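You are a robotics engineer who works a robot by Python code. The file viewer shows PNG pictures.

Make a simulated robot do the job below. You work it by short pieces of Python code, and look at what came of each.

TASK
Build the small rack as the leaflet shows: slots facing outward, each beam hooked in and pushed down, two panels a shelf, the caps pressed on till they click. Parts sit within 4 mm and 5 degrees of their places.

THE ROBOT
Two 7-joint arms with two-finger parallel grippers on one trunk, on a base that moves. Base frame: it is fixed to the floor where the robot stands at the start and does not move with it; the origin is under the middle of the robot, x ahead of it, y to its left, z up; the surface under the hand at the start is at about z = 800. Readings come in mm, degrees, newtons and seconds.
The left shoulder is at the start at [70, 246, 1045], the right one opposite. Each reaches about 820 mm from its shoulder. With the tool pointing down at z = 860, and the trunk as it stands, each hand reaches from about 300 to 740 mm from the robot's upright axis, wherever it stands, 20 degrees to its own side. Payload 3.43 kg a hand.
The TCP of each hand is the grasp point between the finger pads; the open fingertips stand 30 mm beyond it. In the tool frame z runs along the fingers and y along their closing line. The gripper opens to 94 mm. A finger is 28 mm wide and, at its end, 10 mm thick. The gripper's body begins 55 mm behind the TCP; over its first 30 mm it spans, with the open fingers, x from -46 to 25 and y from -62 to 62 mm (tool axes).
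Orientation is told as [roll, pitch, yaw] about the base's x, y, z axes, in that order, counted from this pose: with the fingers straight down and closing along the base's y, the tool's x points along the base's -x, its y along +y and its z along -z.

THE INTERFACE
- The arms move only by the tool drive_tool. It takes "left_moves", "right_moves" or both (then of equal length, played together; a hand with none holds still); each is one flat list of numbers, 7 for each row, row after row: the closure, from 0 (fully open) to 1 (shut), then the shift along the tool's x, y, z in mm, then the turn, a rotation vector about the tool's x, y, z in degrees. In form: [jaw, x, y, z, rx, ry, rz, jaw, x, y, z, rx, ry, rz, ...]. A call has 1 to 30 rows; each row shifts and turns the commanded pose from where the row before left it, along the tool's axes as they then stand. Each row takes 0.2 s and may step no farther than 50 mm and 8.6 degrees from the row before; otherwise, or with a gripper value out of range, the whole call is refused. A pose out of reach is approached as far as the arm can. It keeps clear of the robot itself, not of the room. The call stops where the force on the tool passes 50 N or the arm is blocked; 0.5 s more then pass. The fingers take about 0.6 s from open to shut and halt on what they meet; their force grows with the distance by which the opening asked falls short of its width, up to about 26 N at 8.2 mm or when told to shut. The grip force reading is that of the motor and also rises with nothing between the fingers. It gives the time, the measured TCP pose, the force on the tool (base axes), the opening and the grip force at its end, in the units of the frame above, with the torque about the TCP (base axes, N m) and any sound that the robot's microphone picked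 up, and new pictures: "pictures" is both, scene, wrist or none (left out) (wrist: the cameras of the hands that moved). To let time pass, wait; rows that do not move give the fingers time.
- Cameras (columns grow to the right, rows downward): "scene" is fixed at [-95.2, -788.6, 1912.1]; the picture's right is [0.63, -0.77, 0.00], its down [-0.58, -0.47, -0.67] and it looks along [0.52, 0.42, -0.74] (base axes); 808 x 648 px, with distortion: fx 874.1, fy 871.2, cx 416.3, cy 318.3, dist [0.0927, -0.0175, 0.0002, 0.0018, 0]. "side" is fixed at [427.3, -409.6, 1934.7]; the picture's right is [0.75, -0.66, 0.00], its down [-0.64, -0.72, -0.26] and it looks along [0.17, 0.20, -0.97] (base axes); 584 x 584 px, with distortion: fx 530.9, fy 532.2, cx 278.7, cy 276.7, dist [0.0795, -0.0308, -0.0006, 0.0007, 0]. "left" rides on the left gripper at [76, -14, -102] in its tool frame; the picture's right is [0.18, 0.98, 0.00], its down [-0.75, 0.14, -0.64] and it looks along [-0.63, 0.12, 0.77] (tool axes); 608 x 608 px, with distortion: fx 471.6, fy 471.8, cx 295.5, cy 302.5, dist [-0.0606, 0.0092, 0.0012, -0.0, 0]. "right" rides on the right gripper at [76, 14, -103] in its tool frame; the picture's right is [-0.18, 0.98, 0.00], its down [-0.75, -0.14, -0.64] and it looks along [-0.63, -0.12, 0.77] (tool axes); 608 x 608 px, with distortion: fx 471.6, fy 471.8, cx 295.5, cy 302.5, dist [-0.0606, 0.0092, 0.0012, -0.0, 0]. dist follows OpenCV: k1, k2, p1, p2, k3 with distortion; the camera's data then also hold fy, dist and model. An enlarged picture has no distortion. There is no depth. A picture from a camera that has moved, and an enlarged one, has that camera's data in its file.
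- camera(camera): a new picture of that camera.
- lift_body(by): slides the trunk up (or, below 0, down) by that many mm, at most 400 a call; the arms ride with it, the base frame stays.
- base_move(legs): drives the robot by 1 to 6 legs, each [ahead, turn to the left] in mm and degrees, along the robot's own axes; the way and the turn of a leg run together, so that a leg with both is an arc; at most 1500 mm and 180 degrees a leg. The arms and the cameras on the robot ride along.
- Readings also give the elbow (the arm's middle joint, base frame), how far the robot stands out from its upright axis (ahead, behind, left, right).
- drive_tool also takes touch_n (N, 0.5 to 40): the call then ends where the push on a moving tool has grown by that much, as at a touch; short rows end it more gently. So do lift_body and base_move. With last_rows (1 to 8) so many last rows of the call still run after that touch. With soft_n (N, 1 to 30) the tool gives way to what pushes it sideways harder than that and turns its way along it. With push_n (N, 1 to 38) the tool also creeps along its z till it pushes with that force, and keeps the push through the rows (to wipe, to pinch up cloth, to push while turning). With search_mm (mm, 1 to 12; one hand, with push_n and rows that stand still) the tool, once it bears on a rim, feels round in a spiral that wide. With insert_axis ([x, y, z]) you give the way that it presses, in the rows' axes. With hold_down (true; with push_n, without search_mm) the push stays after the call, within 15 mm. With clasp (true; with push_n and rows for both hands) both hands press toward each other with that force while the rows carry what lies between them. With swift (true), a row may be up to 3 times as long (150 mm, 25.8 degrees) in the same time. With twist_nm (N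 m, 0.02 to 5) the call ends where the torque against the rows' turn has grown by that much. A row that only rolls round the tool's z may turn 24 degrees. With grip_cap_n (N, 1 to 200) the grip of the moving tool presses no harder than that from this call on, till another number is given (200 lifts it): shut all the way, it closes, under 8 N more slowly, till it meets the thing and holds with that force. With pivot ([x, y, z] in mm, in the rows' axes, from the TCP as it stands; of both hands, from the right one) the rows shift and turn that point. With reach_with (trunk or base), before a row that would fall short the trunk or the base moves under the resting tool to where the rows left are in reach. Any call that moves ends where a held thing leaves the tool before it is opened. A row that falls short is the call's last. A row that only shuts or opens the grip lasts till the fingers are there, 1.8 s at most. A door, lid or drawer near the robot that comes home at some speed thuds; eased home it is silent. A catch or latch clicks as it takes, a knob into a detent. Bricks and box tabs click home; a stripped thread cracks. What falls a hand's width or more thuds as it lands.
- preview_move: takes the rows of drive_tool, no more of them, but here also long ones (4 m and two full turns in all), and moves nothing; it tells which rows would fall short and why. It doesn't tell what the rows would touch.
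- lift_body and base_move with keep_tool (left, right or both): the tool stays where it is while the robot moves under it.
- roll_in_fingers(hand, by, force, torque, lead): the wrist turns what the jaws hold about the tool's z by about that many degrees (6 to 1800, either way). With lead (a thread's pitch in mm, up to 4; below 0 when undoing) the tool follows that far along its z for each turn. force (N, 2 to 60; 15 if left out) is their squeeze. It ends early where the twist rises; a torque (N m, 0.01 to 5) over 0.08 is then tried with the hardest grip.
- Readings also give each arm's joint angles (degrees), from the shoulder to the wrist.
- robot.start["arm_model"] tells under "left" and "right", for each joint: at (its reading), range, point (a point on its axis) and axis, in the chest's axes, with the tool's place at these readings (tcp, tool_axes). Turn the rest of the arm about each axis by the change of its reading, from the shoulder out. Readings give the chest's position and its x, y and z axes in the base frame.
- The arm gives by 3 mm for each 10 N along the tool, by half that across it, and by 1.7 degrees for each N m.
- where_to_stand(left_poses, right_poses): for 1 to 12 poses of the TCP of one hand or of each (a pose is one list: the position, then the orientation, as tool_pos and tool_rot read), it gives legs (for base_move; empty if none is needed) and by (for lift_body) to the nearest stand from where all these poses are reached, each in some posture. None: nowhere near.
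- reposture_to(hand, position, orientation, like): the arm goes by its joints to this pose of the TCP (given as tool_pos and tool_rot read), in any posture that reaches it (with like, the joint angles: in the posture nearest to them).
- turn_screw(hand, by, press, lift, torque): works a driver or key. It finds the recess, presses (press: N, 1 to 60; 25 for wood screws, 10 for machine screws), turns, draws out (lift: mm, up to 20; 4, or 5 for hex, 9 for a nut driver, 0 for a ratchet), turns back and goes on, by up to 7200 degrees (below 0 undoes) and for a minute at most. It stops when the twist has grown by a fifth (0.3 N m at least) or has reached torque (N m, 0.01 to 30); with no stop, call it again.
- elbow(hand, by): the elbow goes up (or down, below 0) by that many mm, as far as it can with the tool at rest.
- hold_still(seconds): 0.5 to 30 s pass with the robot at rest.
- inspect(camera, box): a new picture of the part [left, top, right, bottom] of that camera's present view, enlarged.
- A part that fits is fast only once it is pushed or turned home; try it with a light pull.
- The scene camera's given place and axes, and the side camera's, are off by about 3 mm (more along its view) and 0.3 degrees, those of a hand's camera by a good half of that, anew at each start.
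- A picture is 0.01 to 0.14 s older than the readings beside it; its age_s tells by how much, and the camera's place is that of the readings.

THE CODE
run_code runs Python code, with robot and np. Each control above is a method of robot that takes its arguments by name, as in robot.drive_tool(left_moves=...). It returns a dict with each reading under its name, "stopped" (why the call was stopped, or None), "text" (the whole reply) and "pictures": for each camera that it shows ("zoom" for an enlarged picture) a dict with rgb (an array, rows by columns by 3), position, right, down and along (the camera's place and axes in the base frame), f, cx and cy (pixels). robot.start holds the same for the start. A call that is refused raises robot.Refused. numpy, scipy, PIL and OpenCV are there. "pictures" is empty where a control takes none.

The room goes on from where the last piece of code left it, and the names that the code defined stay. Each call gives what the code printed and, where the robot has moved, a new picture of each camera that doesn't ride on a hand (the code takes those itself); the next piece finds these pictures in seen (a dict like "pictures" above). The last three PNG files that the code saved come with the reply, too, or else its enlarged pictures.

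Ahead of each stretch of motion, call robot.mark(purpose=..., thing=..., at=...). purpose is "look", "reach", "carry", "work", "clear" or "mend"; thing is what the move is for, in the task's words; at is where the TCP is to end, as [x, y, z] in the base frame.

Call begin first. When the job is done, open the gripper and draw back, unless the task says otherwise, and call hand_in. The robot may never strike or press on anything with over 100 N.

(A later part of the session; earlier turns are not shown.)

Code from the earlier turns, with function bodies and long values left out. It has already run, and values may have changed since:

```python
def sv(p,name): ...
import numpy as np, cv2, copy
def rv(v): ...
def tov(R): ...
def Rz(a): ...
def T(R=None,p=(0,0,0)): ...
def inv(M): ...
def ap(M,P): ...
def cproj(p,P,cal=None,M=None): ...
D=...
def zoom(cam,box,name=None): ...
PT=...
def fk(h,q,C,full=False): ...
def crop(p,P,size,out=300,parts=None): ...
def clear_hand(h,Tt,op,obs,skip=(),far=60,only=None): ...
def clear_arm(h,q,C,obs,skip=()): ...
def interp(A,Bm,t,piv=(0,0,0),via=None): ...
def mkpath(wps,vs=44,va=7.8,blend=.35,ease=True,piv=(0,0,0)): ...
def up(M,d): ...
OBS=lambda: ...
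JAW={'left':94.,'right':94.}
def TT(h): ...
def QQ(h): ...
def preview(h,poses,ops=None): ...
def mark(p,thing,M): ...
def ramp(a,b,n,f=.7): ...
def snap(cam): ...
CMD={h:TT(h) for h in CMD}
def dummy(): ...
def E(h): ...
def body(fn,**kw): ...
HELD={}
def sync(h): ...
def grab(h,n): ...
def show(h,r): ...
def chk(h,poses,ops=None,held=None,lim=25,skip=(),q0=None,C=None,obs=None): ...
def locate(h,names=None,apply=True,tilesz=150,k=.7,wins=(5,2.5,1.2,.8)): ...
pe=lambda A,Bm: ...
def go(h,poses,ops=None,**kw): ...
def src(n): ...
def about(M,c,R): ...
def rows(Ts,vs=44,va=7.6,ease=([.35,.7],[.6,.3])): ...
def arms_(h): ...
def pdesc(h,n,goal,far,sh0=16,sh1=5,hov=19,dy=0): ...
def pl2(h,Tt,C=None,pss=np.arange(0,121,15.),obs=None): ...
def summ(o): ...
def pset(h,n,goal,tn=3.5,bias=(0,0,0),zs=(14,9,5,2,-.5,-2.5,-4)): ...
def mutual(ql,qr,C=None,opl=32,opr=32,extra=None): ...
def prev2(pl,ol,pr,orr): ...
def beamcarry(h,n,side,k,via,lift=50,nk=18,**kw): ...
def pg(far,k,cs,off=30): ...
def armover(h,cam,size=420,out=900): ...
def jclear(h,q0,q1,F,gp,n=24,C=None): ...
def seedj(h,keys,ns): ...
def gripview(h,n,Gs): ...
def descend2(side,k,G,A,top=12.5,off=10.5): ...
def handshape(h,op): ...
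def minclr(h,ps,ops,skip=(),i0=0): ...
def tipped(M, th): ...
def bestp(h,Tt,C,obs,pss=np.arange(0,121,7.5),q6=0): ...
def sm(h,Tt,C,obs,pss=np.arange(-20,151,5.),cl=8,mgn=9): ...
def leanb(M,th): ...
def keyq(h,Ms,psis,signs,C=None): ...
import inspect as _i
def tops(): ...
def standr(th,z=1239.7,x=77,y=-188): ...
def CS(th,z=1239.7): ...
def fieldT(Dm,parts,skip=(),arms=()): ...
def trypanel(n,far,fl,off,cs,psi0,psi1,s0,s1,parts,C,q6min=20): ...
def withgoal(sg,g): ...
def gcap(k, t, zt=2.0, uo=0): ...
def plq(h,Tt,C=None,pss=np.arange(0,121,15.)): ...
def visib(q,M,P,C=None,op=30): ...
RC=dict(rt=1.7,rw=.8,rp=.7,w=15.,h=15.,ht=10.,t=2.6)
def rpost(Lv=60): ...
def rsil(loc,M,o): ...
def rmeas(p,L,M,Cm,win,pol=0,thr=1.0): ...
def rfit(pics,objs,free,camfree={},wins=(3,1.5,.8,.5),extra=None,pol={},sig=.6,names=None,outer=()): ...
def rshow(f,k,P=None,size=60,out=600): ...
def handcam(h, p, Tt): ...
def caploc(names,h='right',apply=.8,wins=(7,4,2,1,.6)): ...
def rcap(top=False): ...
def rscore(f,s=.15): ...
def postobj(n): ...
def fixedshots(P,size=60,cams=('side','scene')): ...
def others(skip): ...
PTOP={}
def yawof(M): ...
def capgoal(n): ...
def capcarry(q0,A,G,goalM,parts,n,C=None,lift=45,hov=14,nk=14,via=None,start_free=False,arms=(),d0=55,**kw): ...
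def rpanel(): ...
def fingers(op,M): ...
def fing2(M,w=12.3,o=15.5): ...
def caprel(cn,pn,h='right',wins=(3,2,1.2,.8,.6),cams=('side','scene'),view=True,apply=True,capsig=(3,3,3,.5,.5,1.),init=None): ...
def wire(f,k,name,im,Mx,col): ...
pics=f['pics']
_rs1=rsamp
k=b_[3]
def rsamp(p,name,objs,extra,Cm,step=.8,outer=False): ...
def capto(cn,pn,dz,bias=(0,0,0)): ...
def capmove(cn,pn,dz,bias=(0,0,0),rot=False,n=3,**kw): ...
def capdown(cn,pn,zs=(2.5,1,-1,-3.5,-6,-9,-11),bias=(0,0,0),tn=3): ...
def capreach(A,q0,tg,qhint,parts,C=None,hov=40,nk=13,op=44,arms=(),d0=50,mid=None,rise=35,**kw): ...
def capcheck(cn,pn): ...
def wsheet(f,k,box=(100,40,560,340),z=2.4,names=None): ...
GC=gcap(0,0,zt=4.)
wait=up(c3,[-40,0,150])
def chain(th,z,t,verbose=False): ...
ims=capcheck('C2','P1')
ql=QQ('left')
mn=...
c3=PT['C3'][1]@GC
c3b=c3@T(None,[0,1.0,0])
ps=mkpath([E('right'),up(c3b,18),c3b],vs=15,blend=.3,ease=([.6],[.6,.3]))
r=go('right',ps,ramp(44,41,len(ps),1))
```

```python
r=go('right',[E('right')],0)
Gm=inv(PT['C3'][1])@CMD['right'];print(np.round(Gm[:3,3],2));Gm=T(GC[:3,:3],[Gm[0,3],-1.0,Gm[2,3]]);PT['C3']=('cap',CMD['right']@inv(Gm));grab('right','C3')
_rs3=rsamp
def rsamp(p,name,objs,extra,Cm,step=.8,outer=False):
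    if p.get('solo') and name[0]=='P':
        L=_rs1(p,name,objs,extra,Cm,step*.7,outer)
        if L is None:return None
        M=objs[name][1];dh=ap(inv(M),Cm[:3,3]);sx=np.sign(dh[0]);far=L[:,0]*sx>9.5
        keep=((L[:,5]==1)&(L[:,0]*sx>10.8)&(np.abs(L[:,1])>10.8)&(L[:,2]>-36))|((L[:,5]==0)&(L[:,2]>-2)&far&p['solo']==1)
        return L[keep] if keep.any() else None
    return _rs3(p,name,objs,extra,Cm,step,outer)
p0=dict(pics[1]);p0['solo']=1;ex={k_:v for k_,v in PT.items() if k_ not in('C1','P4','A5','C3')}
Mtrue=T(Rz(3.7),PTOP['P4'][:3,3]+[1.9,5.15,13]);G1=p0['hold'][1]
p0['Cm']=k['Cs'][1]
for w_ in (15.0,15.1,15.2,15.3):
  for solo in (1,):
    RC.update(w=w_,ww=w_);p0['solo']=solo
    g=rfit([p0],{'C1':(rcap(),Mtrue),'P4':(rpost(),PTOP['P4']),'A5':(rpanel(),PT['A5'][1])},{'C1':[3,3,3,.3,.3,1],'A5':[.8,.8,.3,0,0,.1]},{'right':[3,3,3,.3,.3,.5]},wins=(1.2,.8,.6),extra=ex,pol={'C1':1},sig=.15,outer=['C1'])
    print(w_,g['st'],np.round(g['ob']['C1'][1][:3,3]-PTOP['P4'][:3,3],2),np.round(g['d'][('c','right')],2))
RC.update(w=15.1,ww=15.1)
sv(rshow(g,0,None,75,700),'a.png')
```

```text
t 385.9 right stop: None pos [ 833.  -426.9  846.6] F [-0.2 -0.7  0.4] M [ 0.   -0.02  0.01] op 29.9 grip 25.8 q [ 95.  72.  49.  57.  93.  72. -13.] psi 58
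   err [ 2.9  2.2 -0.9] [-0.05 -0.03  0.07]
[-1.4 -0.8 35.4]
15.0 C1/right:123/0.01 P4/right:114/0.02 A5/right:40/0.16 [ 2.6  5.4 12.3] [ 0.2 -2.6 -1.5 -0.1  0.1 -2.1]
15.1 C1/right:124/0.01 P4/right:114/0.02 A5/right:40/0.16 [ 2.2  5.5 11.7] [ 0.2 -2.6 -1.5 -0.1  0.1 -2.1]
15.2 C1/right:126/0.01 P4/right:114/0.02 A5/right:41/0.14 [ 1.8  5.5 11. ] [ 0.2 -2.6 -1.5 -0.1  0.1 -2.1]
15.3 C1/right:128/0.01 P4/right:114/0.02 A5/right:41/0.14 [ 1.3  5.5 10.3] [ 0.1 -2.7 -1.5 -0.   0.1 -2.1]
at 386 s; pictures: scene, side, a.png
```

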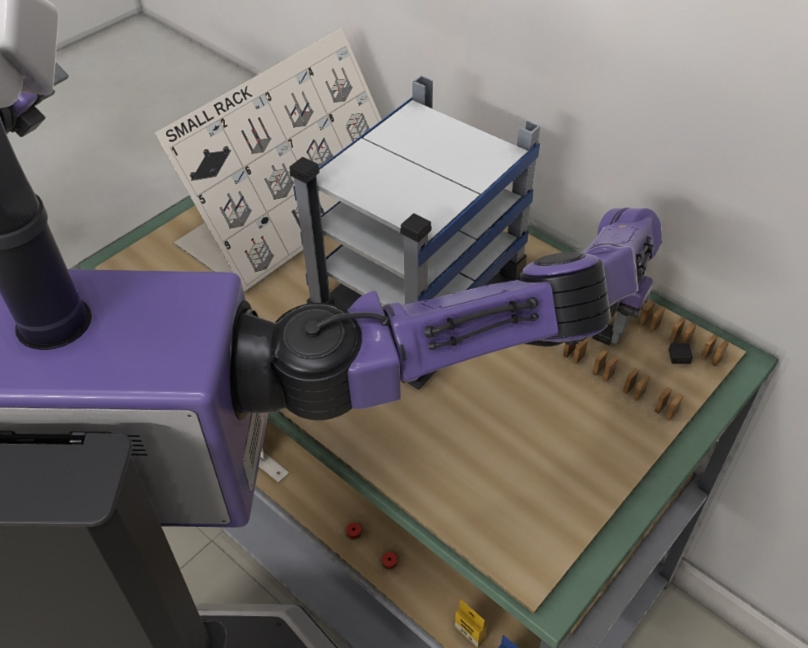

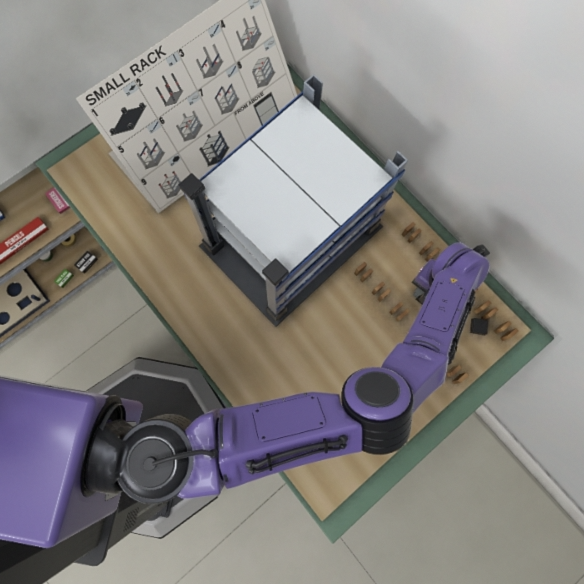

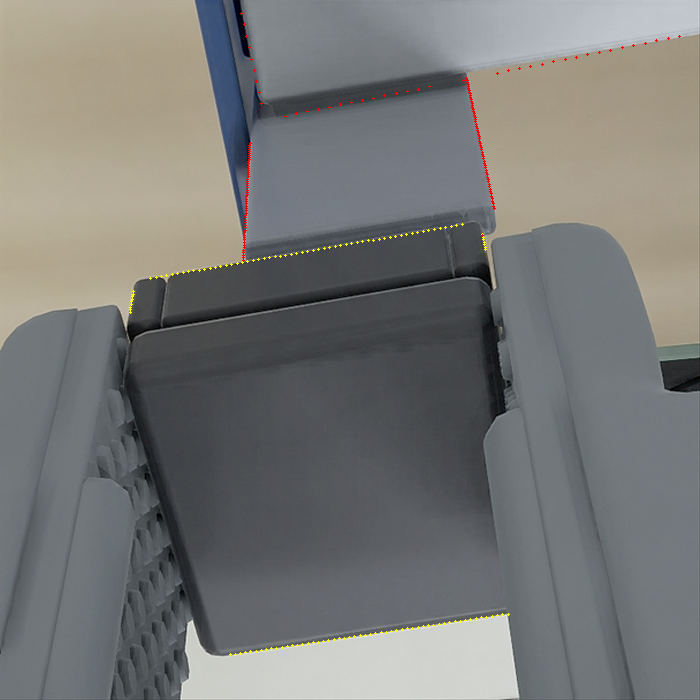

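```python
G=HELD['right'][1];zpick=TT('right')[2,3]
p=capcarry(QQ('right'),E('right'),G,capgoal('P2'),PT,'C3',hov=16,nk=10,lift=55);p['T'][0]=E('right')
ps=rows(p['T'],ease=([.2,.45,.75],[.7,.45,.22]));chk('right',ps,0,lim=40);mc=minclr('right',ps[:-3],0,i0=3);print(mc)
if preview('right',ps,0) and mc[0]>22:
    mark('carry','cap for the far right post',capgoal('P2')@G)
    r=go('right',ps,0);sync('right')
    P=PTOP['P2'][:3,3]+[0,0,8];pf=fixedshots(P,70);b=snap('right')
    sv(np.hstack([crop(q_,P,90,500) for q_ in pf]+[cv2.resize(b['rgb'],(500,500))]),'a.png')
```

```text
plan cost 14 it 5 clr 37 arm 50 marg (34.7, 'q4@11') null 2 len 10.3 q [ 95.  72.  49.  57.  93.  72. -13.] [123.  45.  54.  43.  70. 124. -15.]
    psi [58, 73, 79, 80, 77, 71, 71]
rows 14 margin (35.9, 'q6@11') maxstep 8 min|q6| 74
  part-table 8.5@0; hand-table 13.9@0; part-P2 15.4@13; hand-P2 21.0@13; hand-hold 36.7@0; hand-wall 36.7@12; part-hold 39.3@0
  q first [ 97.6  74.2  49.   59.2  90.1  74.  -12.5] last [123.2  45.5  54.4  43.   70.1 123.6 -15.2] psi [60, 63, 68, 73, 77, 79, 80, 80, 79, 77, 73, 70, 71, 71]
(30.0, 'A6', 8)
preview: every row is in reach
t 389.3 right stop: None pos [ 853.7 -226.6 1179. ] F [ 0.2 -0.3  0.1] M [ 0.03  0.   -0.02] op 29.8 grip 26.5 q [123.  44.  52.  42.  73. 123. -16.] psi 69
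   err [1.6 1.5 0.7] [ 0.2  -0.09  0.16]
at 389 s; pictures: scene, side, a.png
```

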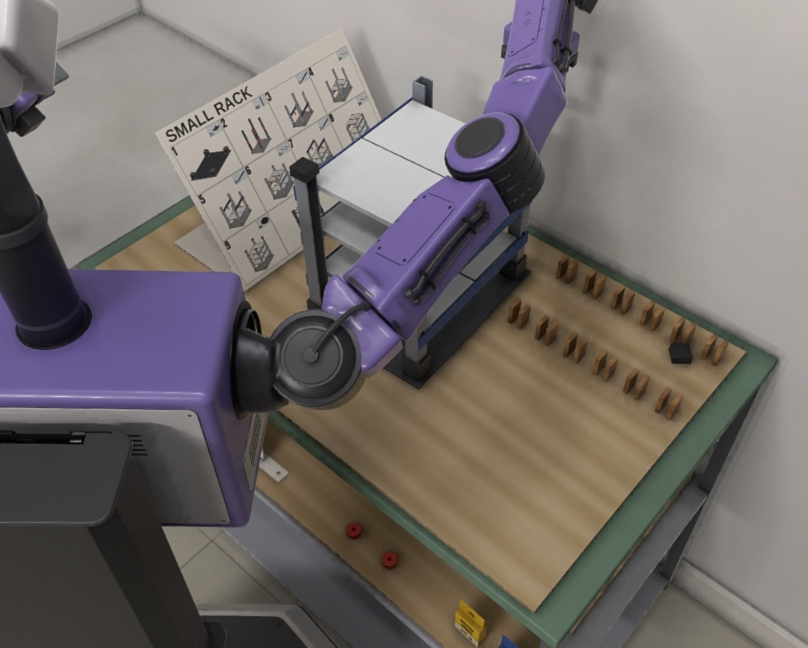

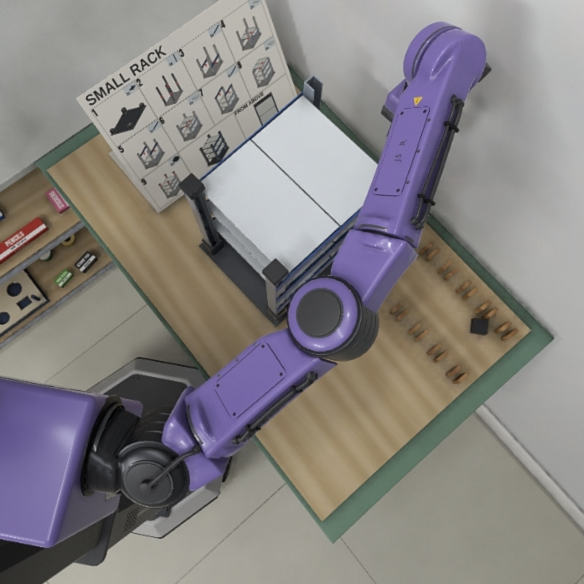

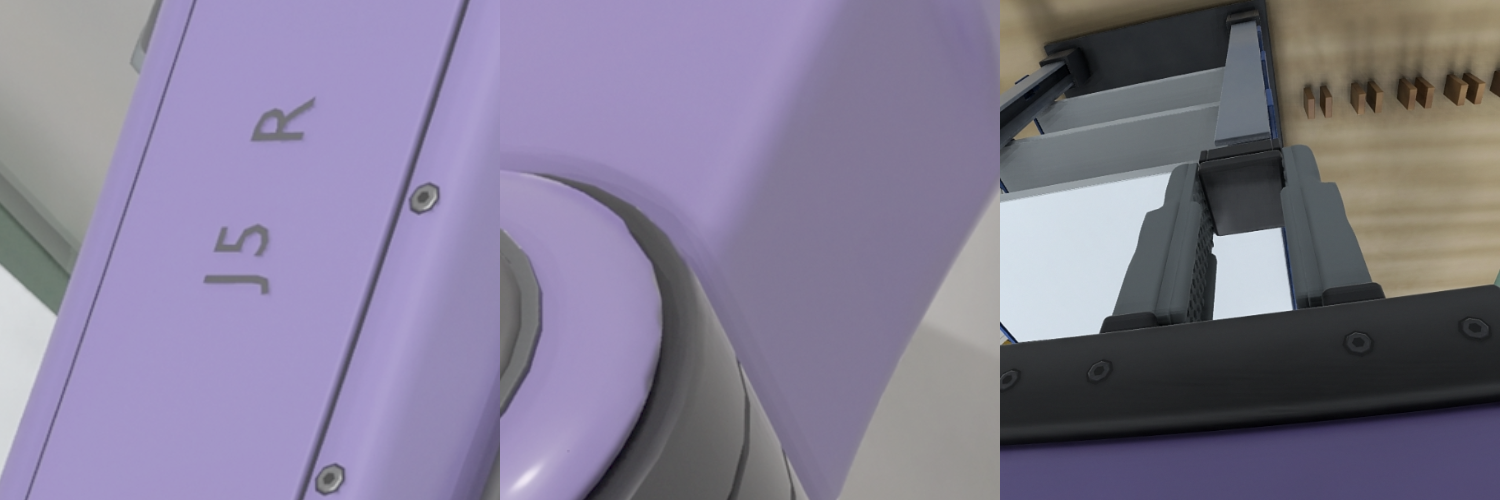

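```python
def solo(cn,pn,h='right',wins=(2.5,1.5,1,.6),loc=True,apply=True,zs=.7):
    G=HELD[h][1]
    if loc:
        Tm=locate(h,names=[n for n in PT if n[0]!='C'],apply=False);Tt=Tm
    else: Tt=CMD[h]
    Mc=Tt@inv(G);Mp=PTOP[pn]
    b=snap(h);Cm=handcam(h,b,Tt);u,v=cproj(b,ap(Mc,[0,0,5]),M=Cm)[0];s=190
    x0=np.clip(u-s/2,0,608-s);y0=np.clip(v-s*.6,0,608-s);p=zoom(h,[x0,y0,x0+s,y0+s]);p['Cm']=handcam(h,p,Tt);p['hold']=HELD[h];p['occ']={};p['solo']=1
    ex={k:v for k,v in PT.items() if k not in(cn,pn)}
    f=rfit([p],{cn:(rcap(),Mc),pn:(rpost(),Mp)},{cn:[2,2,zs,.3,.3,1],pn:[.01,.01,.01,.1,.1,.4]},{h:[1.5,1.5,zs*.7,.15,.15,.2]},wins=wins,extra=ex,pol={cn:1},sig=.3,outer=[cn])
    Mc2=f['ob'][cn][1];Mp2=f['ob'][pn][1];dv=Mc2[:3,3]-Mp2[:3,3];dr=tov(Mc2[:3,:3]@Rz(yawof(Mp2)).T)
    print(f['st']);print('prior',np.round(Mc[:3,3]-Mp[:3,3],2),'cap-post',np.array2string(dv,precision=2),'rot',np.array2string(dr,precision=2),{k[1]:np.array2string(v,precision=2) for k,v in f['d'].items()})
    sv(np.hstack([rshow(f,0,None,75,720),wsheet(f,0,z=2.4)]),'a.png');dummy();f['dv']=dv;f['dr']=dr;f['new']=T(rv(dr)@Rz(yawof(Mp)),Mp[:3,3]+dv)
    if apply: PT[cn]=('cap',f['new']);CMD[h]=f['new']@G
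    return f
print('z by readings',TT('right')[2,3]-zpick+D['ZT']-PTOP['P2'][2,3])
f=solo('C3','P2',apply=False)
```

```text
z by readings 17.580886786075098
base:515/0.11 P2:969/0.13 P3:448/0.24 B1:81/0.30 B2:146/0.16 B3:52/0.21 B4:13/0.57 B5:38/0.16 A1:178/0.24 A2:257/0.33 A6:244/0.06 B6:8/0.01
seen-tracked [-0.79 -0.58  1.  ] [0.12 0.07 0.18] seen-read [-1.92 -1.63  0.52] [-0.02  0.14  0.07]
C3/right:200/0.09 P2/right:61/0.01
prior [-0.3 -0.  17.2] cap-post [ 0.42  0.34 17.72] rot [0.08 0.09 0.57] {'C3': '[ 0.76  0.36  0.51 -0.11  0.04  0.33]', 'P2': '[-0.   -0.    0.    0.01 -0.   -0.01]', 'right': '[-0.13  0.69 -0.25  0.02 -0.03 -0.03]'}
at 389 s; pictures: a.png, z.png
```

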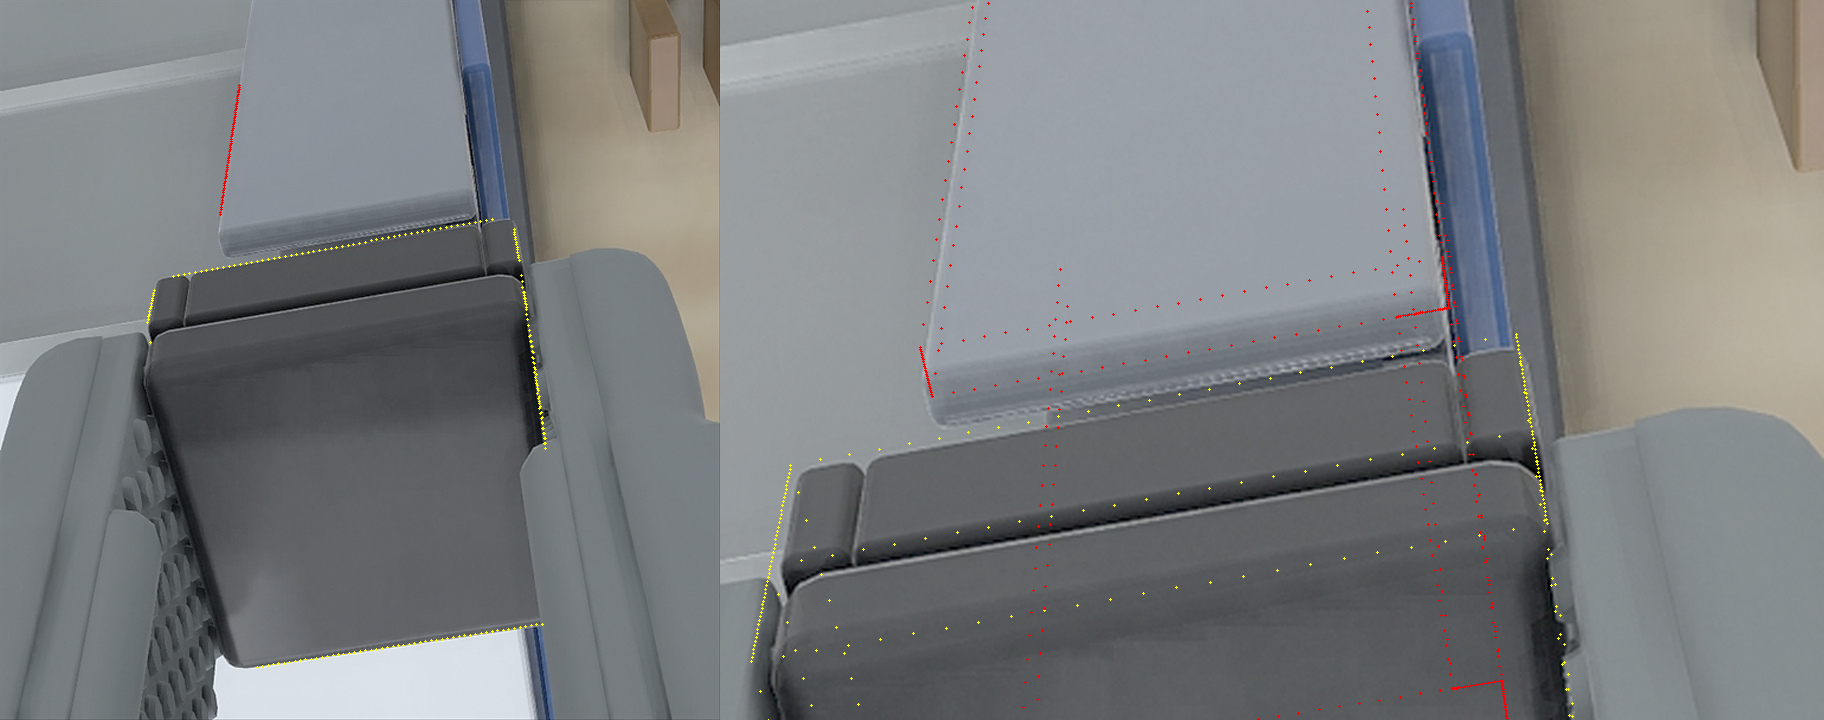

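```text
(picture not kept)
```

```python
for n in ('P2','P3'):
    M=PTOP[n].copy();M[:3,3]=[*ap(PT[n][1],[0,0,D['pL']])[:2],1127.8];PTOP[n]=M
f=solo('C3','P2',apply=False)
```

```text
base:516/0.11 P2:969/0.13 P3:455/0.24 B1:81/0.30 B2:145/0.15 B3:54/0.21 B4:14/0.56 B5:38/0.16 A1:179/0.24 A2:258/0.33 A6:244/0.06 B6:8/0.02
seen-tracked [-0.78 -0.59  1.  ] [0.12 0.08 0.18] seen-read [-1.9  -1.63  0.52] [-0.02  0.14  0.07]
C3/right:200/0.09 P2/right:61/0.01
prior [ 0.6  0.5 16.3] cap-post [ 1.12  0.12 16.81] rot [0.08 0.09 0.56] {'C3': '[ 0.51 -0.41  0.52 -0.11  0.04  0.34]', 'P2': '[ 0.    0.   -0.    0.01 -0.    0.  ]', 'right': '[-0.37 -0.02 -0.25 -0.   -0.03 -0.01]'}
at 389 s; pictures: a.png, z.png
```

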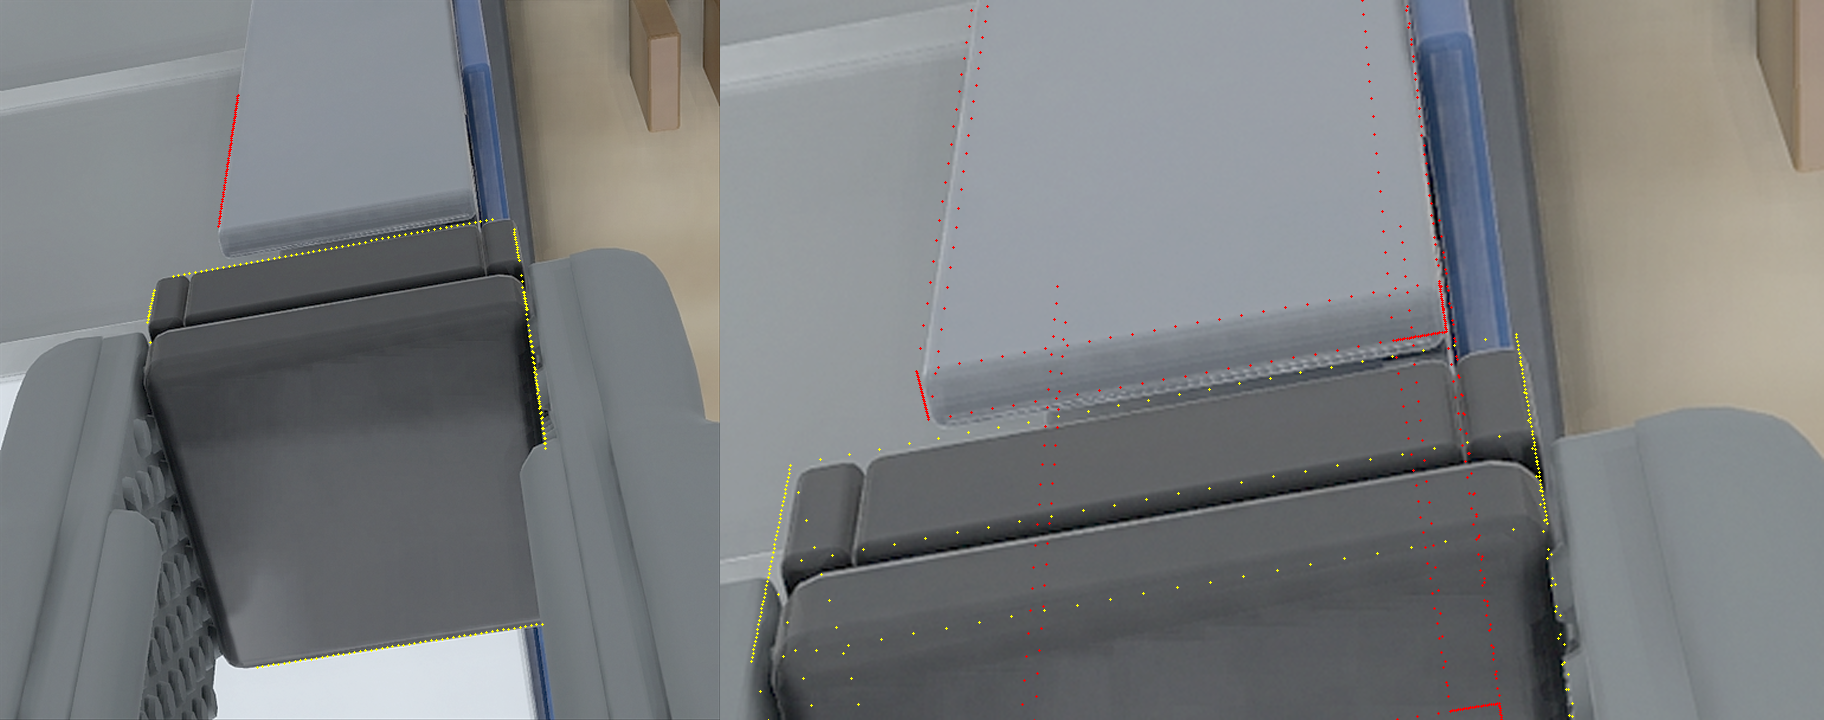

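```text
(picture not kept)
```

```python
Tt=f['Cs'][0]@inv(handcam('right',f['pics'][0],np.eye(4)))
new=up(f['new'],[.2,0,0]);Gn=inv(new)@Tt;print(np.round(Gn[:3,3],2));HELD['right']=('C3',Gn);PT['C3']=('cap',new);CMD['right']=Tt
A=E('right');tg=up(about(A,new[:3,3],Rz(-.5)),PTOP['P2'][:3,3]+[0,0,4]-new[:3,3])
r=go('right',[interp(A,tg,t) for t in (.45,.85,1)],0);sync('right')
f=solo('C3','P2',apply=False,zs=.3)
```

```text
[-2.4 -0.6 34.6]
t 390.2 right stop: None pos [ 853.1 -227.5 1166.2] F [-0.3 -0.4  0.3] M [-0.02  0.01  0.02] op 29.8 grip 25.3 q [123.  46.  53.  44.  73. 121. -12.] psi 70
   err [ 3.   0.8 -0.2] [ 0.02 -0.21 -0.16]
base:525/0.10 P2:861/0.18 P3:426/0.23 B1:78/0.31 B2:124/0.17 B3:54/0.14 B4:8/0.41 B5:30/0.34 A1:177/0.14 A2:259/0.23 A6:224/0.07
seen-tracked [ 0.8  -1.9   0.76] [-0.02 -0.13 -0.16] seen-read [-2.15 -2.74  0.97] [-0.04  0.09  0.  ]
C3/right:201/0.03 P2/right:60/0.01
prior [ 0.9 -1.9  4.8] cap-post [ 0.22 -0.3   5.05] rot [ 0.01 -0.02 -0.36] {'C3': '[-0.66  1.62  0.28 -0.05  0.02 -0.28]', 'P2': '[-0.   -0.    0.    0.01 -0.   -0.01]', 'right': '[ 0.62 -0.21 -0.14 -0.03 -0.11  0.02]'}
at 390 s; pictures: scene, side, a.png, z.png
```

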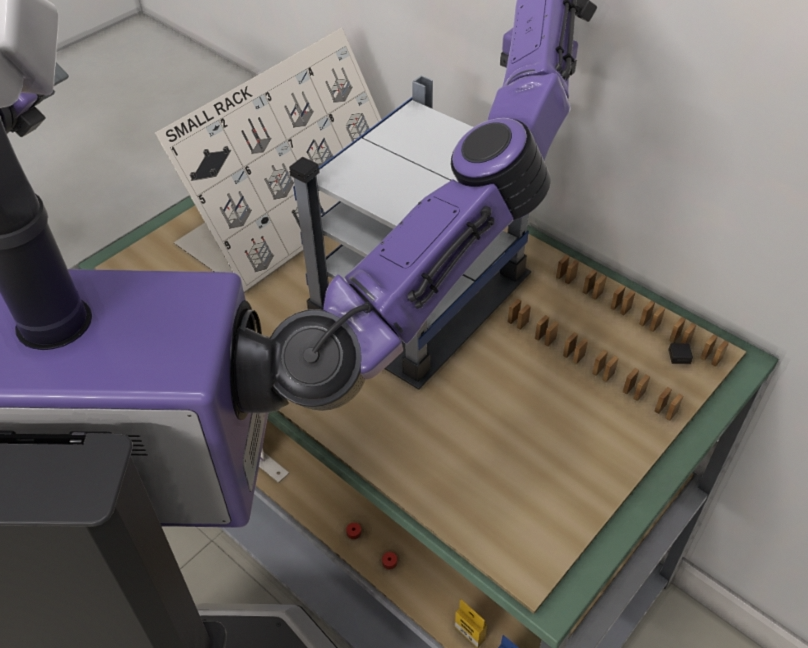

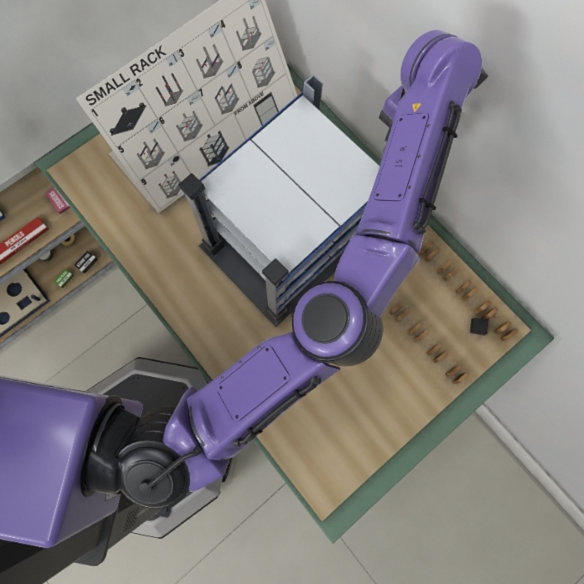

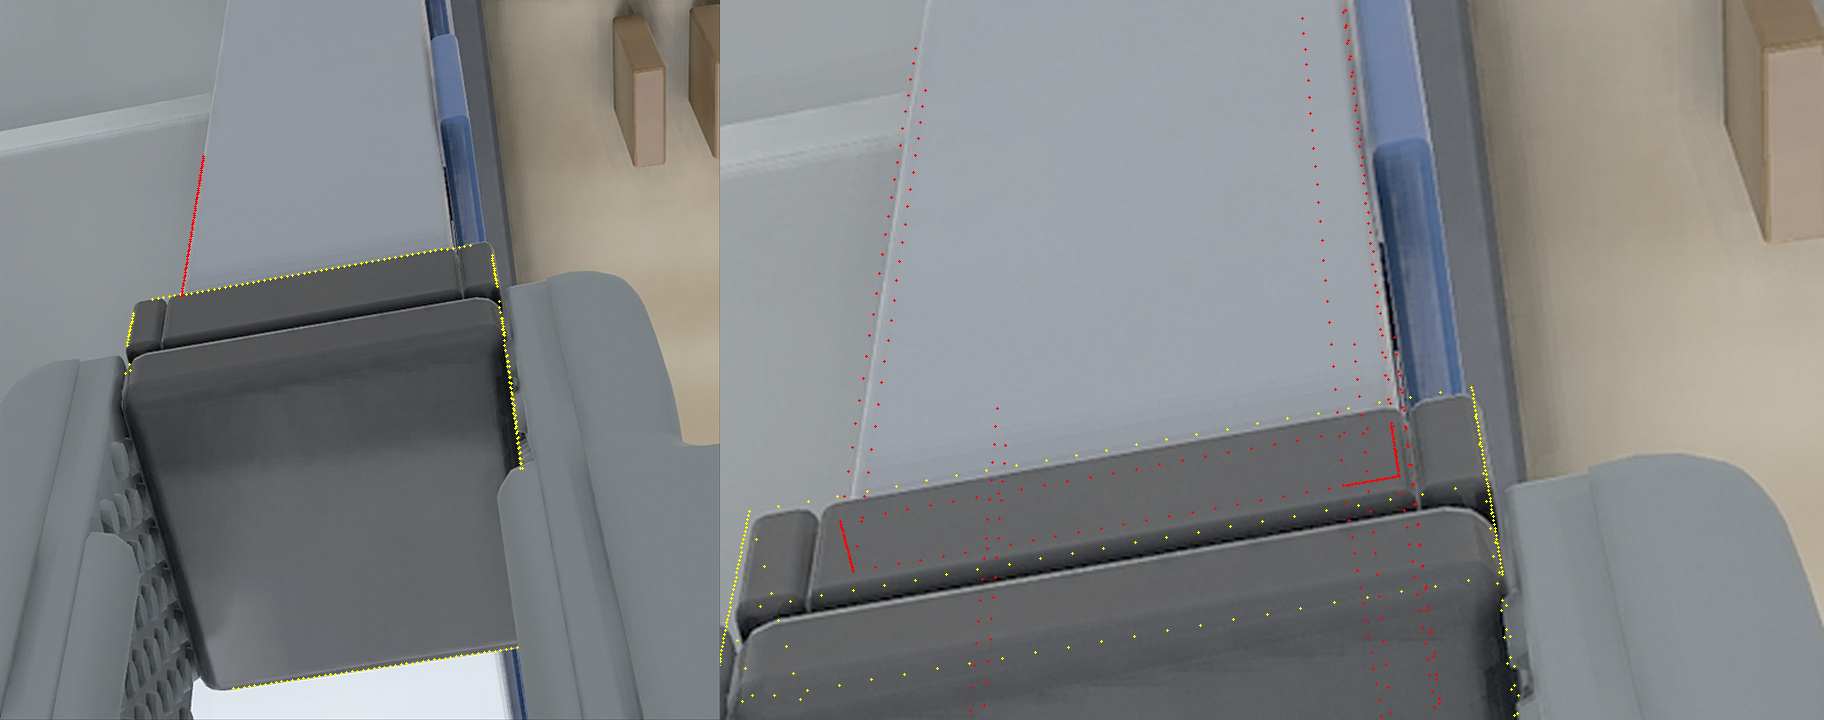

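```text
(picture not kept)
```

```python
exec(_i.getsource(solo).replace("def solo(cn,pn,h='right',wins=(2.5,1.5,1,.6),loc=True,apply=True,zs=.7):","def solo(cn,pn,h='right',wins=(2.5,1.5,1,.6),loc=True,apply=True,zs=.7,xs=.05):").replace("{h:[1.5,1.5,zs*.7,.15,.15,.2]}","{h:[xs,1.,.05,.03,.03,.1]}").replace("{cn:[2,2,zs,","{cn:[4,4,zs,"))
f=solo('C3','P2',apply=False,zs=.3)
print(np.round(inv(f['Cs'][0])@f['ob']['C3'][1],2)[:3,3], np.round((inv(handcam('right',f['pics'][0],np.eye(4)))@inv(HELD['right'][1]))[:3,3],2))
```

```text
base:525/0.11 P2:860/0.18 P3:429/0.24 B1:78/0.31 B2:124/0.17 B3:55/0.14 B4:8/0.40 B5:30/0.34 A1:179/0.15 A2:259/0.23 A6:224/0.07
seen-tracked [ 0.8  -1.91  0.76] [-0.02 -0.13 -0.16] seen-read [-2.15 -2.74  0.97] [-0.04  0.09  0.  ]
C3/right:201/0.04 P2/right:61/0.01
prior [ 0.9 -1.9  4.8] cap-post [-0.68 -0.    5.22] rot [ 0.03  0.01 -0.38] {'C3': '[-1.56  1.92  0.45 -0.03  0.04 -0.29]', 'P2': '[-0.   -0.    0.    0.01 -0.   -0.  ]', 'right': '[ 0.    0.02 -0.01 -0.   -0.01  0.  ]'}
[  1.1 -28.4 156. ] [  2.8 -30.1 155.2]
at 390 s; pictures: a.png, z.png
```

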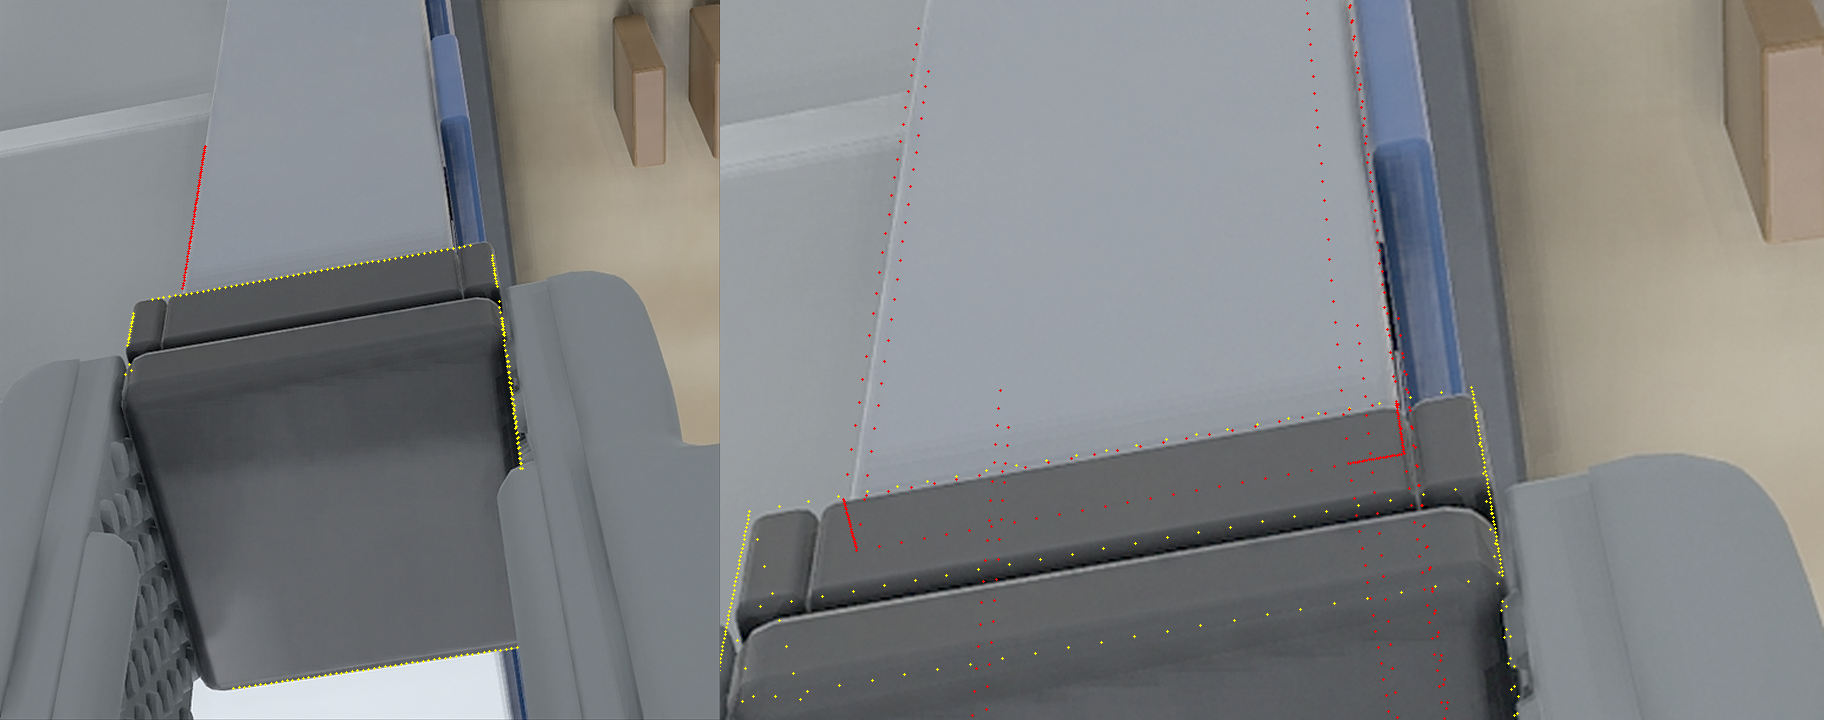

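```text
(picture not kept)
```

```python
new=up(f['new'],[0.1,0,-.4]);PT['C3']=('cap',new);CMD['right']=new@HELD['right'][1]
z0=TT('right')[:3,3].copy();P0=PT['C3'][1].copy()
mark('work','press the cap onto the far right post',capto('C3','P2',-9))
r=capdown('C3','P2',zs=(3,1,-1,-3.5,-6,-8,-10))
dz=TT('right')[:3,3]-z0;print('moved',dz)
PT['C3']=('cap',up(P0,[.6,0,dz[2]]));CMD['right']=PT['C3'][1]@HELD['right'][1]
f=solo('C3','P2',apply=False,zs=.3)
```

```text
t 392.2 right stop: stopped in row 7 (right hand): the force on the tool changed by as much as was asked; the commanded pose now lies on the row's line, as far along as the tool got pos [ 853.2 -226.7 1154. ] F [-0.1 -0.5 -1.2] M [-0.07 -0.02  0.01] op 29.8 grip 25.8 q [122.  47.  54.  46.  73. 119. -11.] psi 71
   >> heard: snap
   >> stopped in row 7 (right hand): the force on the tool changed by as much as was asked; the commanded pose now lies on the row's line, as far along as the tool got
   err [3.1 1.6 1.6] [-0.03 -0.13  0.28]
moved [  0.1   0.8 -12.2]
base:539/0.07 P2:934/0.17 P3:406/0.23 B1:91/0.32 B2:129/0.16 B3:53/0.20 B5:55/0.27 A1:189/0.14 A2:252/0.20 A6:217/0.09
seen-tracked [-0.44  1.24  0.01] [-0.12 -0.04  0.24] seen-read [-3.53 -0.35  1.03] [-0.09  0.09 -0.04]
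C3/right:201/0.02 P2/right:39/0.01
prior [-0.4  1.2 -7.4] cap-post [-0.12  0.23 -7.62] rot [-0.13 -0.06 -0.34] {'C3': '[ 0.28 -0.94 -0.24 -0.04 -0.02 -0.2 ]', 'P2': '[ 0.  0. -0.  0. -0.  0.]', 'right': '[-0.    0.05  0.01  0.    0.    0.  ]'}
at 392 s; pictures: scene, side, a.png, z.png
```

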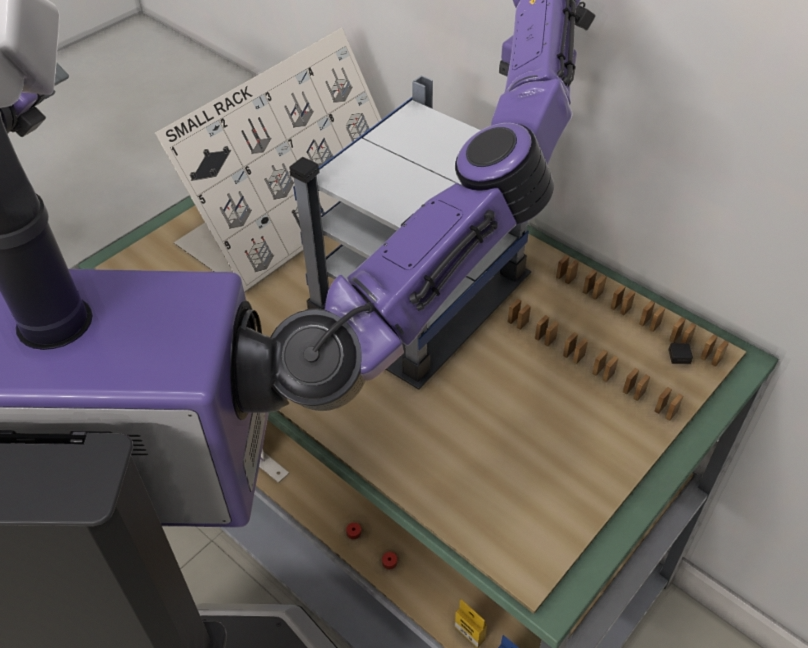

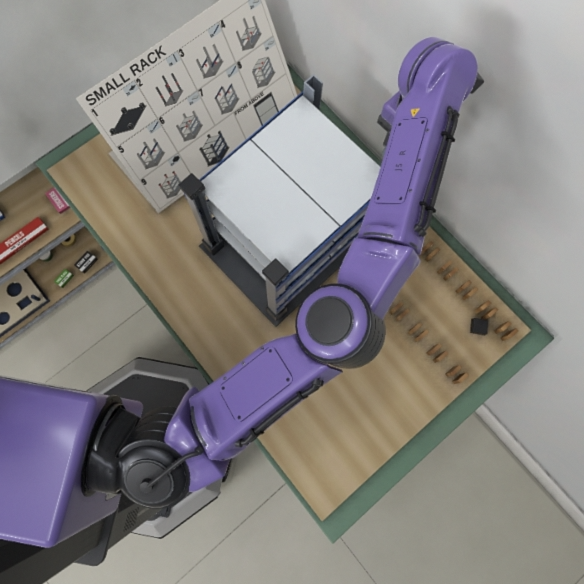

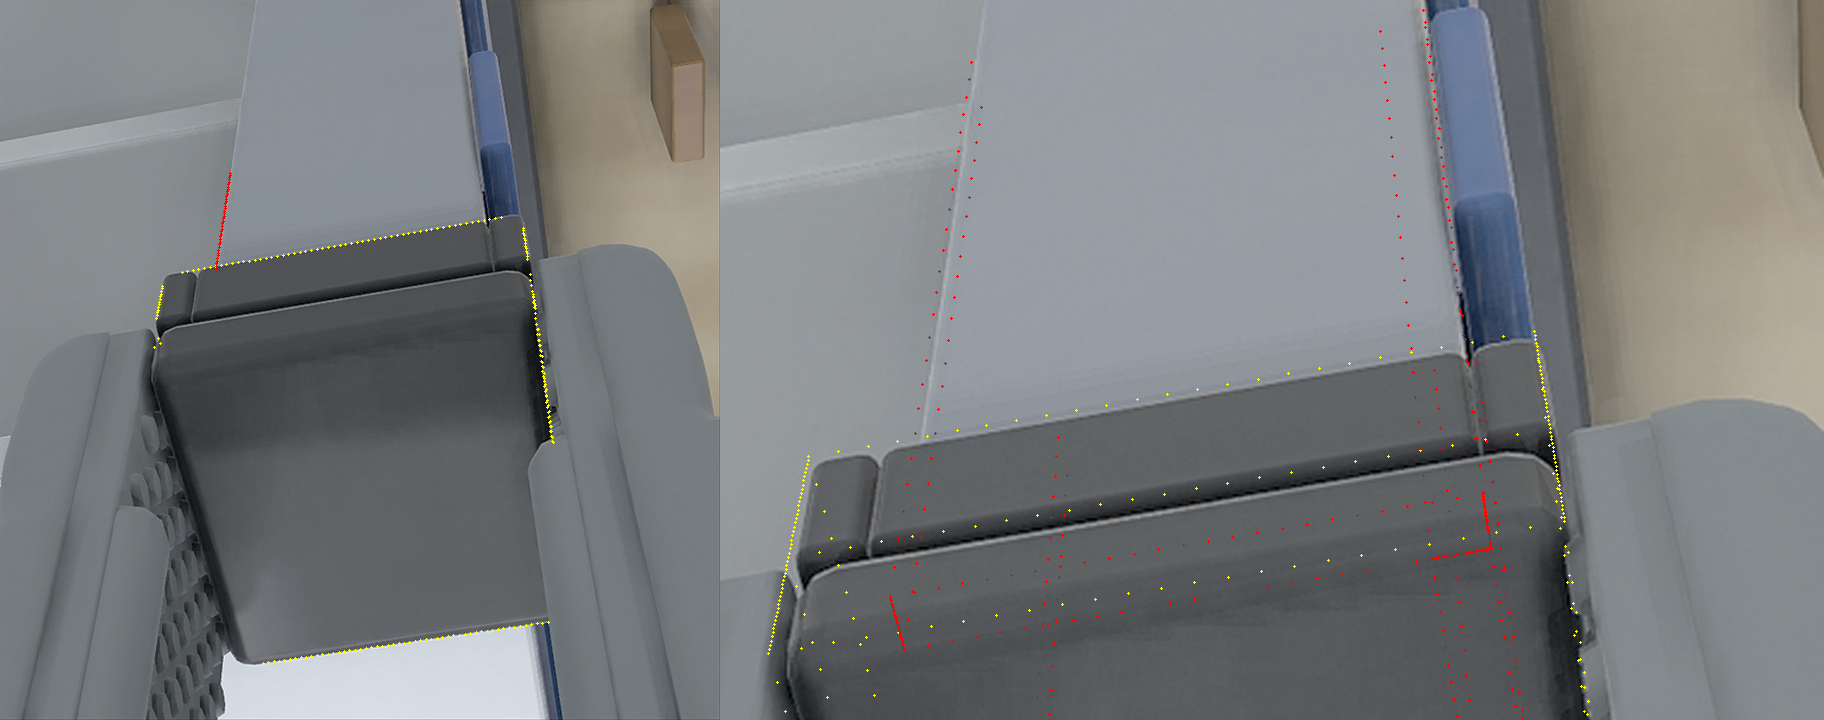

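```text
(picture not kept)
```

```python
import inspect as _ins
A=E('right');print(np.round(A,2),JAW,HELD.keys())
mark('work','cap',up(A,-2))
r=go('right',[up(A,-z) for z in (2,4,6,8,10)],0,touch_n=12)
print(r['text'][-900:])
```

```text
[[   1.     0.     0.   850.1]
 [   0.    -1.     0.  -228.3]
 [   0.    -0.    -1.  1155. ]
 [   0.     0.     0.     1. ]] {'left': 30, 'right': 0} dict_keys(['right'])
t 393.9 right stop: stopped in row 5 (right hand): the force on the tool changed by as much as was asked; the commanded pose now lies on the row's line, as far along as the tool got pos [ 852.2 -227.3 1153.6] F [ 2.6 -0.1  0.7] M [-0.08 -0.03  0.03] op 29.8 grip 25.8 q [122.  47.  54.  47.  73. 118. -10.] psi 71
   >> stopped in row 5 (right hand): the force on the tool changed by as much as was asked; the commanded pose now lies on the row's line, as far along as the tool got
   err [2.1 1.  8.6] [-0.02 -0.23  0.28]

left_grasp_force: 0.0
left_joint angles: [62.6, 65.3, 122.6, 120.0, 14.2, 52.3, 88.2]
left_elbow: [-64.2, 329.3, 1144.2]
right_tool_pos: [852.2, -227.3, 1153.6]
right_tool_rot: [-0.1, 0.3, -178.1]
right_wrist_force: [2.6, -0.1, 0.7]
right_moment: [-0.08, -0.03, 0.03]
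right_opening: 29.8
right_grasp_force: 25.8
right_joint angles: [122.1, 47.3, 53.8, 46.7, 73.0, 118.5, -10.3]
right_elbow: [559.2, -374.8, 1295.9]
right joints allow a turn about the tool's z of: [180.0, -160.0]
trunk travel left (down, up): [-776.0, 64.0]
robot x, y, heading: [77.7, -192.4, 37.7]
stands out: [666.0, 272.0, 574.0, 587.0]
chest position: [78.2, -188.7, 1194.9]
chest axes: [[0.7898, 0.6134, 0.0002], [-0.6134, 0.7898, -0.0003], [-0.0003, 0.0001, 1.0]]
stopped in row 5 (right hand): the force on the tool changed by as much as was asked; the commanded pose now lies on the row's line, as far along as the tool got
at 394 s; pictures: scene, side
```

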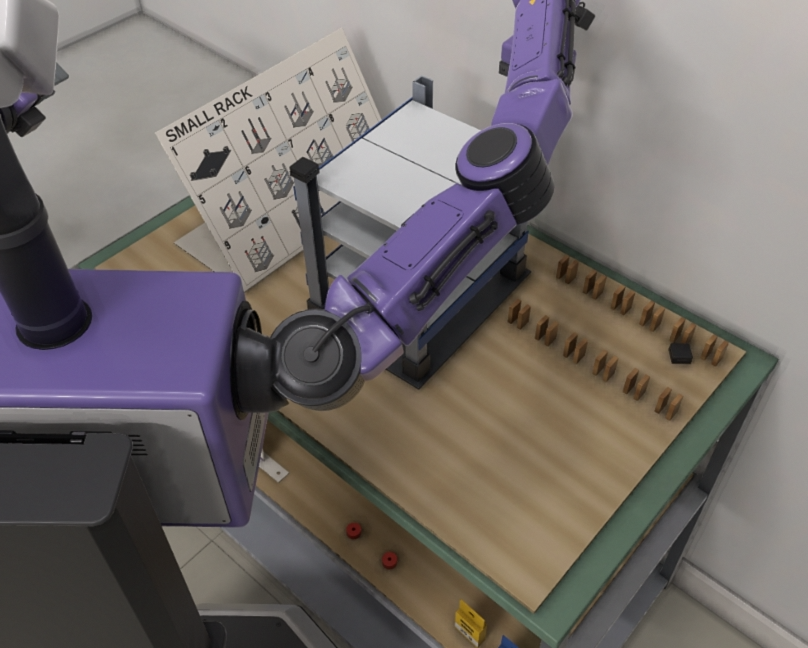

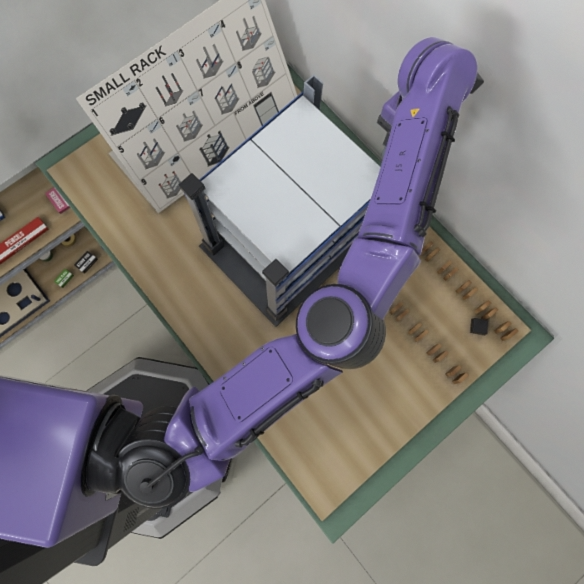

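```python
f=solo('C3','P2',apply=False,zs=1.5)
print(np.round(PT['C4'][1],2),np.round(PTOP['P3'],2))
print(np.round(QQ('right') if callable(QQ) else QQ,1))
```

```text
base:247/0.31 P2:780/0.17 P3:210/0.39 B1:84/0.31 B2:135/0.20 B3:35/0.36 B5:32/0.18 A1:100/0.23 A2:170/0.16 A6:37/0.41
seen-tracked [-5.52 -2.45  0.83] [-0.08 -1.22  0.33] seen-read [-5.52 -2.45  0.83] [-0.08 -1.22  0.33]
C3/right:201/0.02 P2/right:49/0.07
prior [-2.5 -1.5 -7.9] cap-post [-2.44  0.79 -7.39] rot [-0.1  -1.44  0.09] {'C3': '[ 0.11  2.3   0.51 -0.02 -0.   -0.16]', 'P2': '[-0.   -0.    0.    0.02 -0.01 -0.02]', 'right': '[ 0.    0.69 -0.   -0.   -0.   -0.01]'}
[[   0.8   -0.6    0.   869.9]
 [   0.6    0.8    0.  -543.7]
 [   0.     0.     1.   812.1]
 [   0.     0.     0.     1. ]] [[   1.    -0.1    0.   845.4]
 [   0.1    1.     0.   -26.7]
 [  -0.    -0.     1.  1127.8]
 [   0.     0.     0.     1. ]]
[122.1  47.3  53.8  46.7  73.  118.5 -10.3]
at 394 s; pictures: a.png, z.png
```

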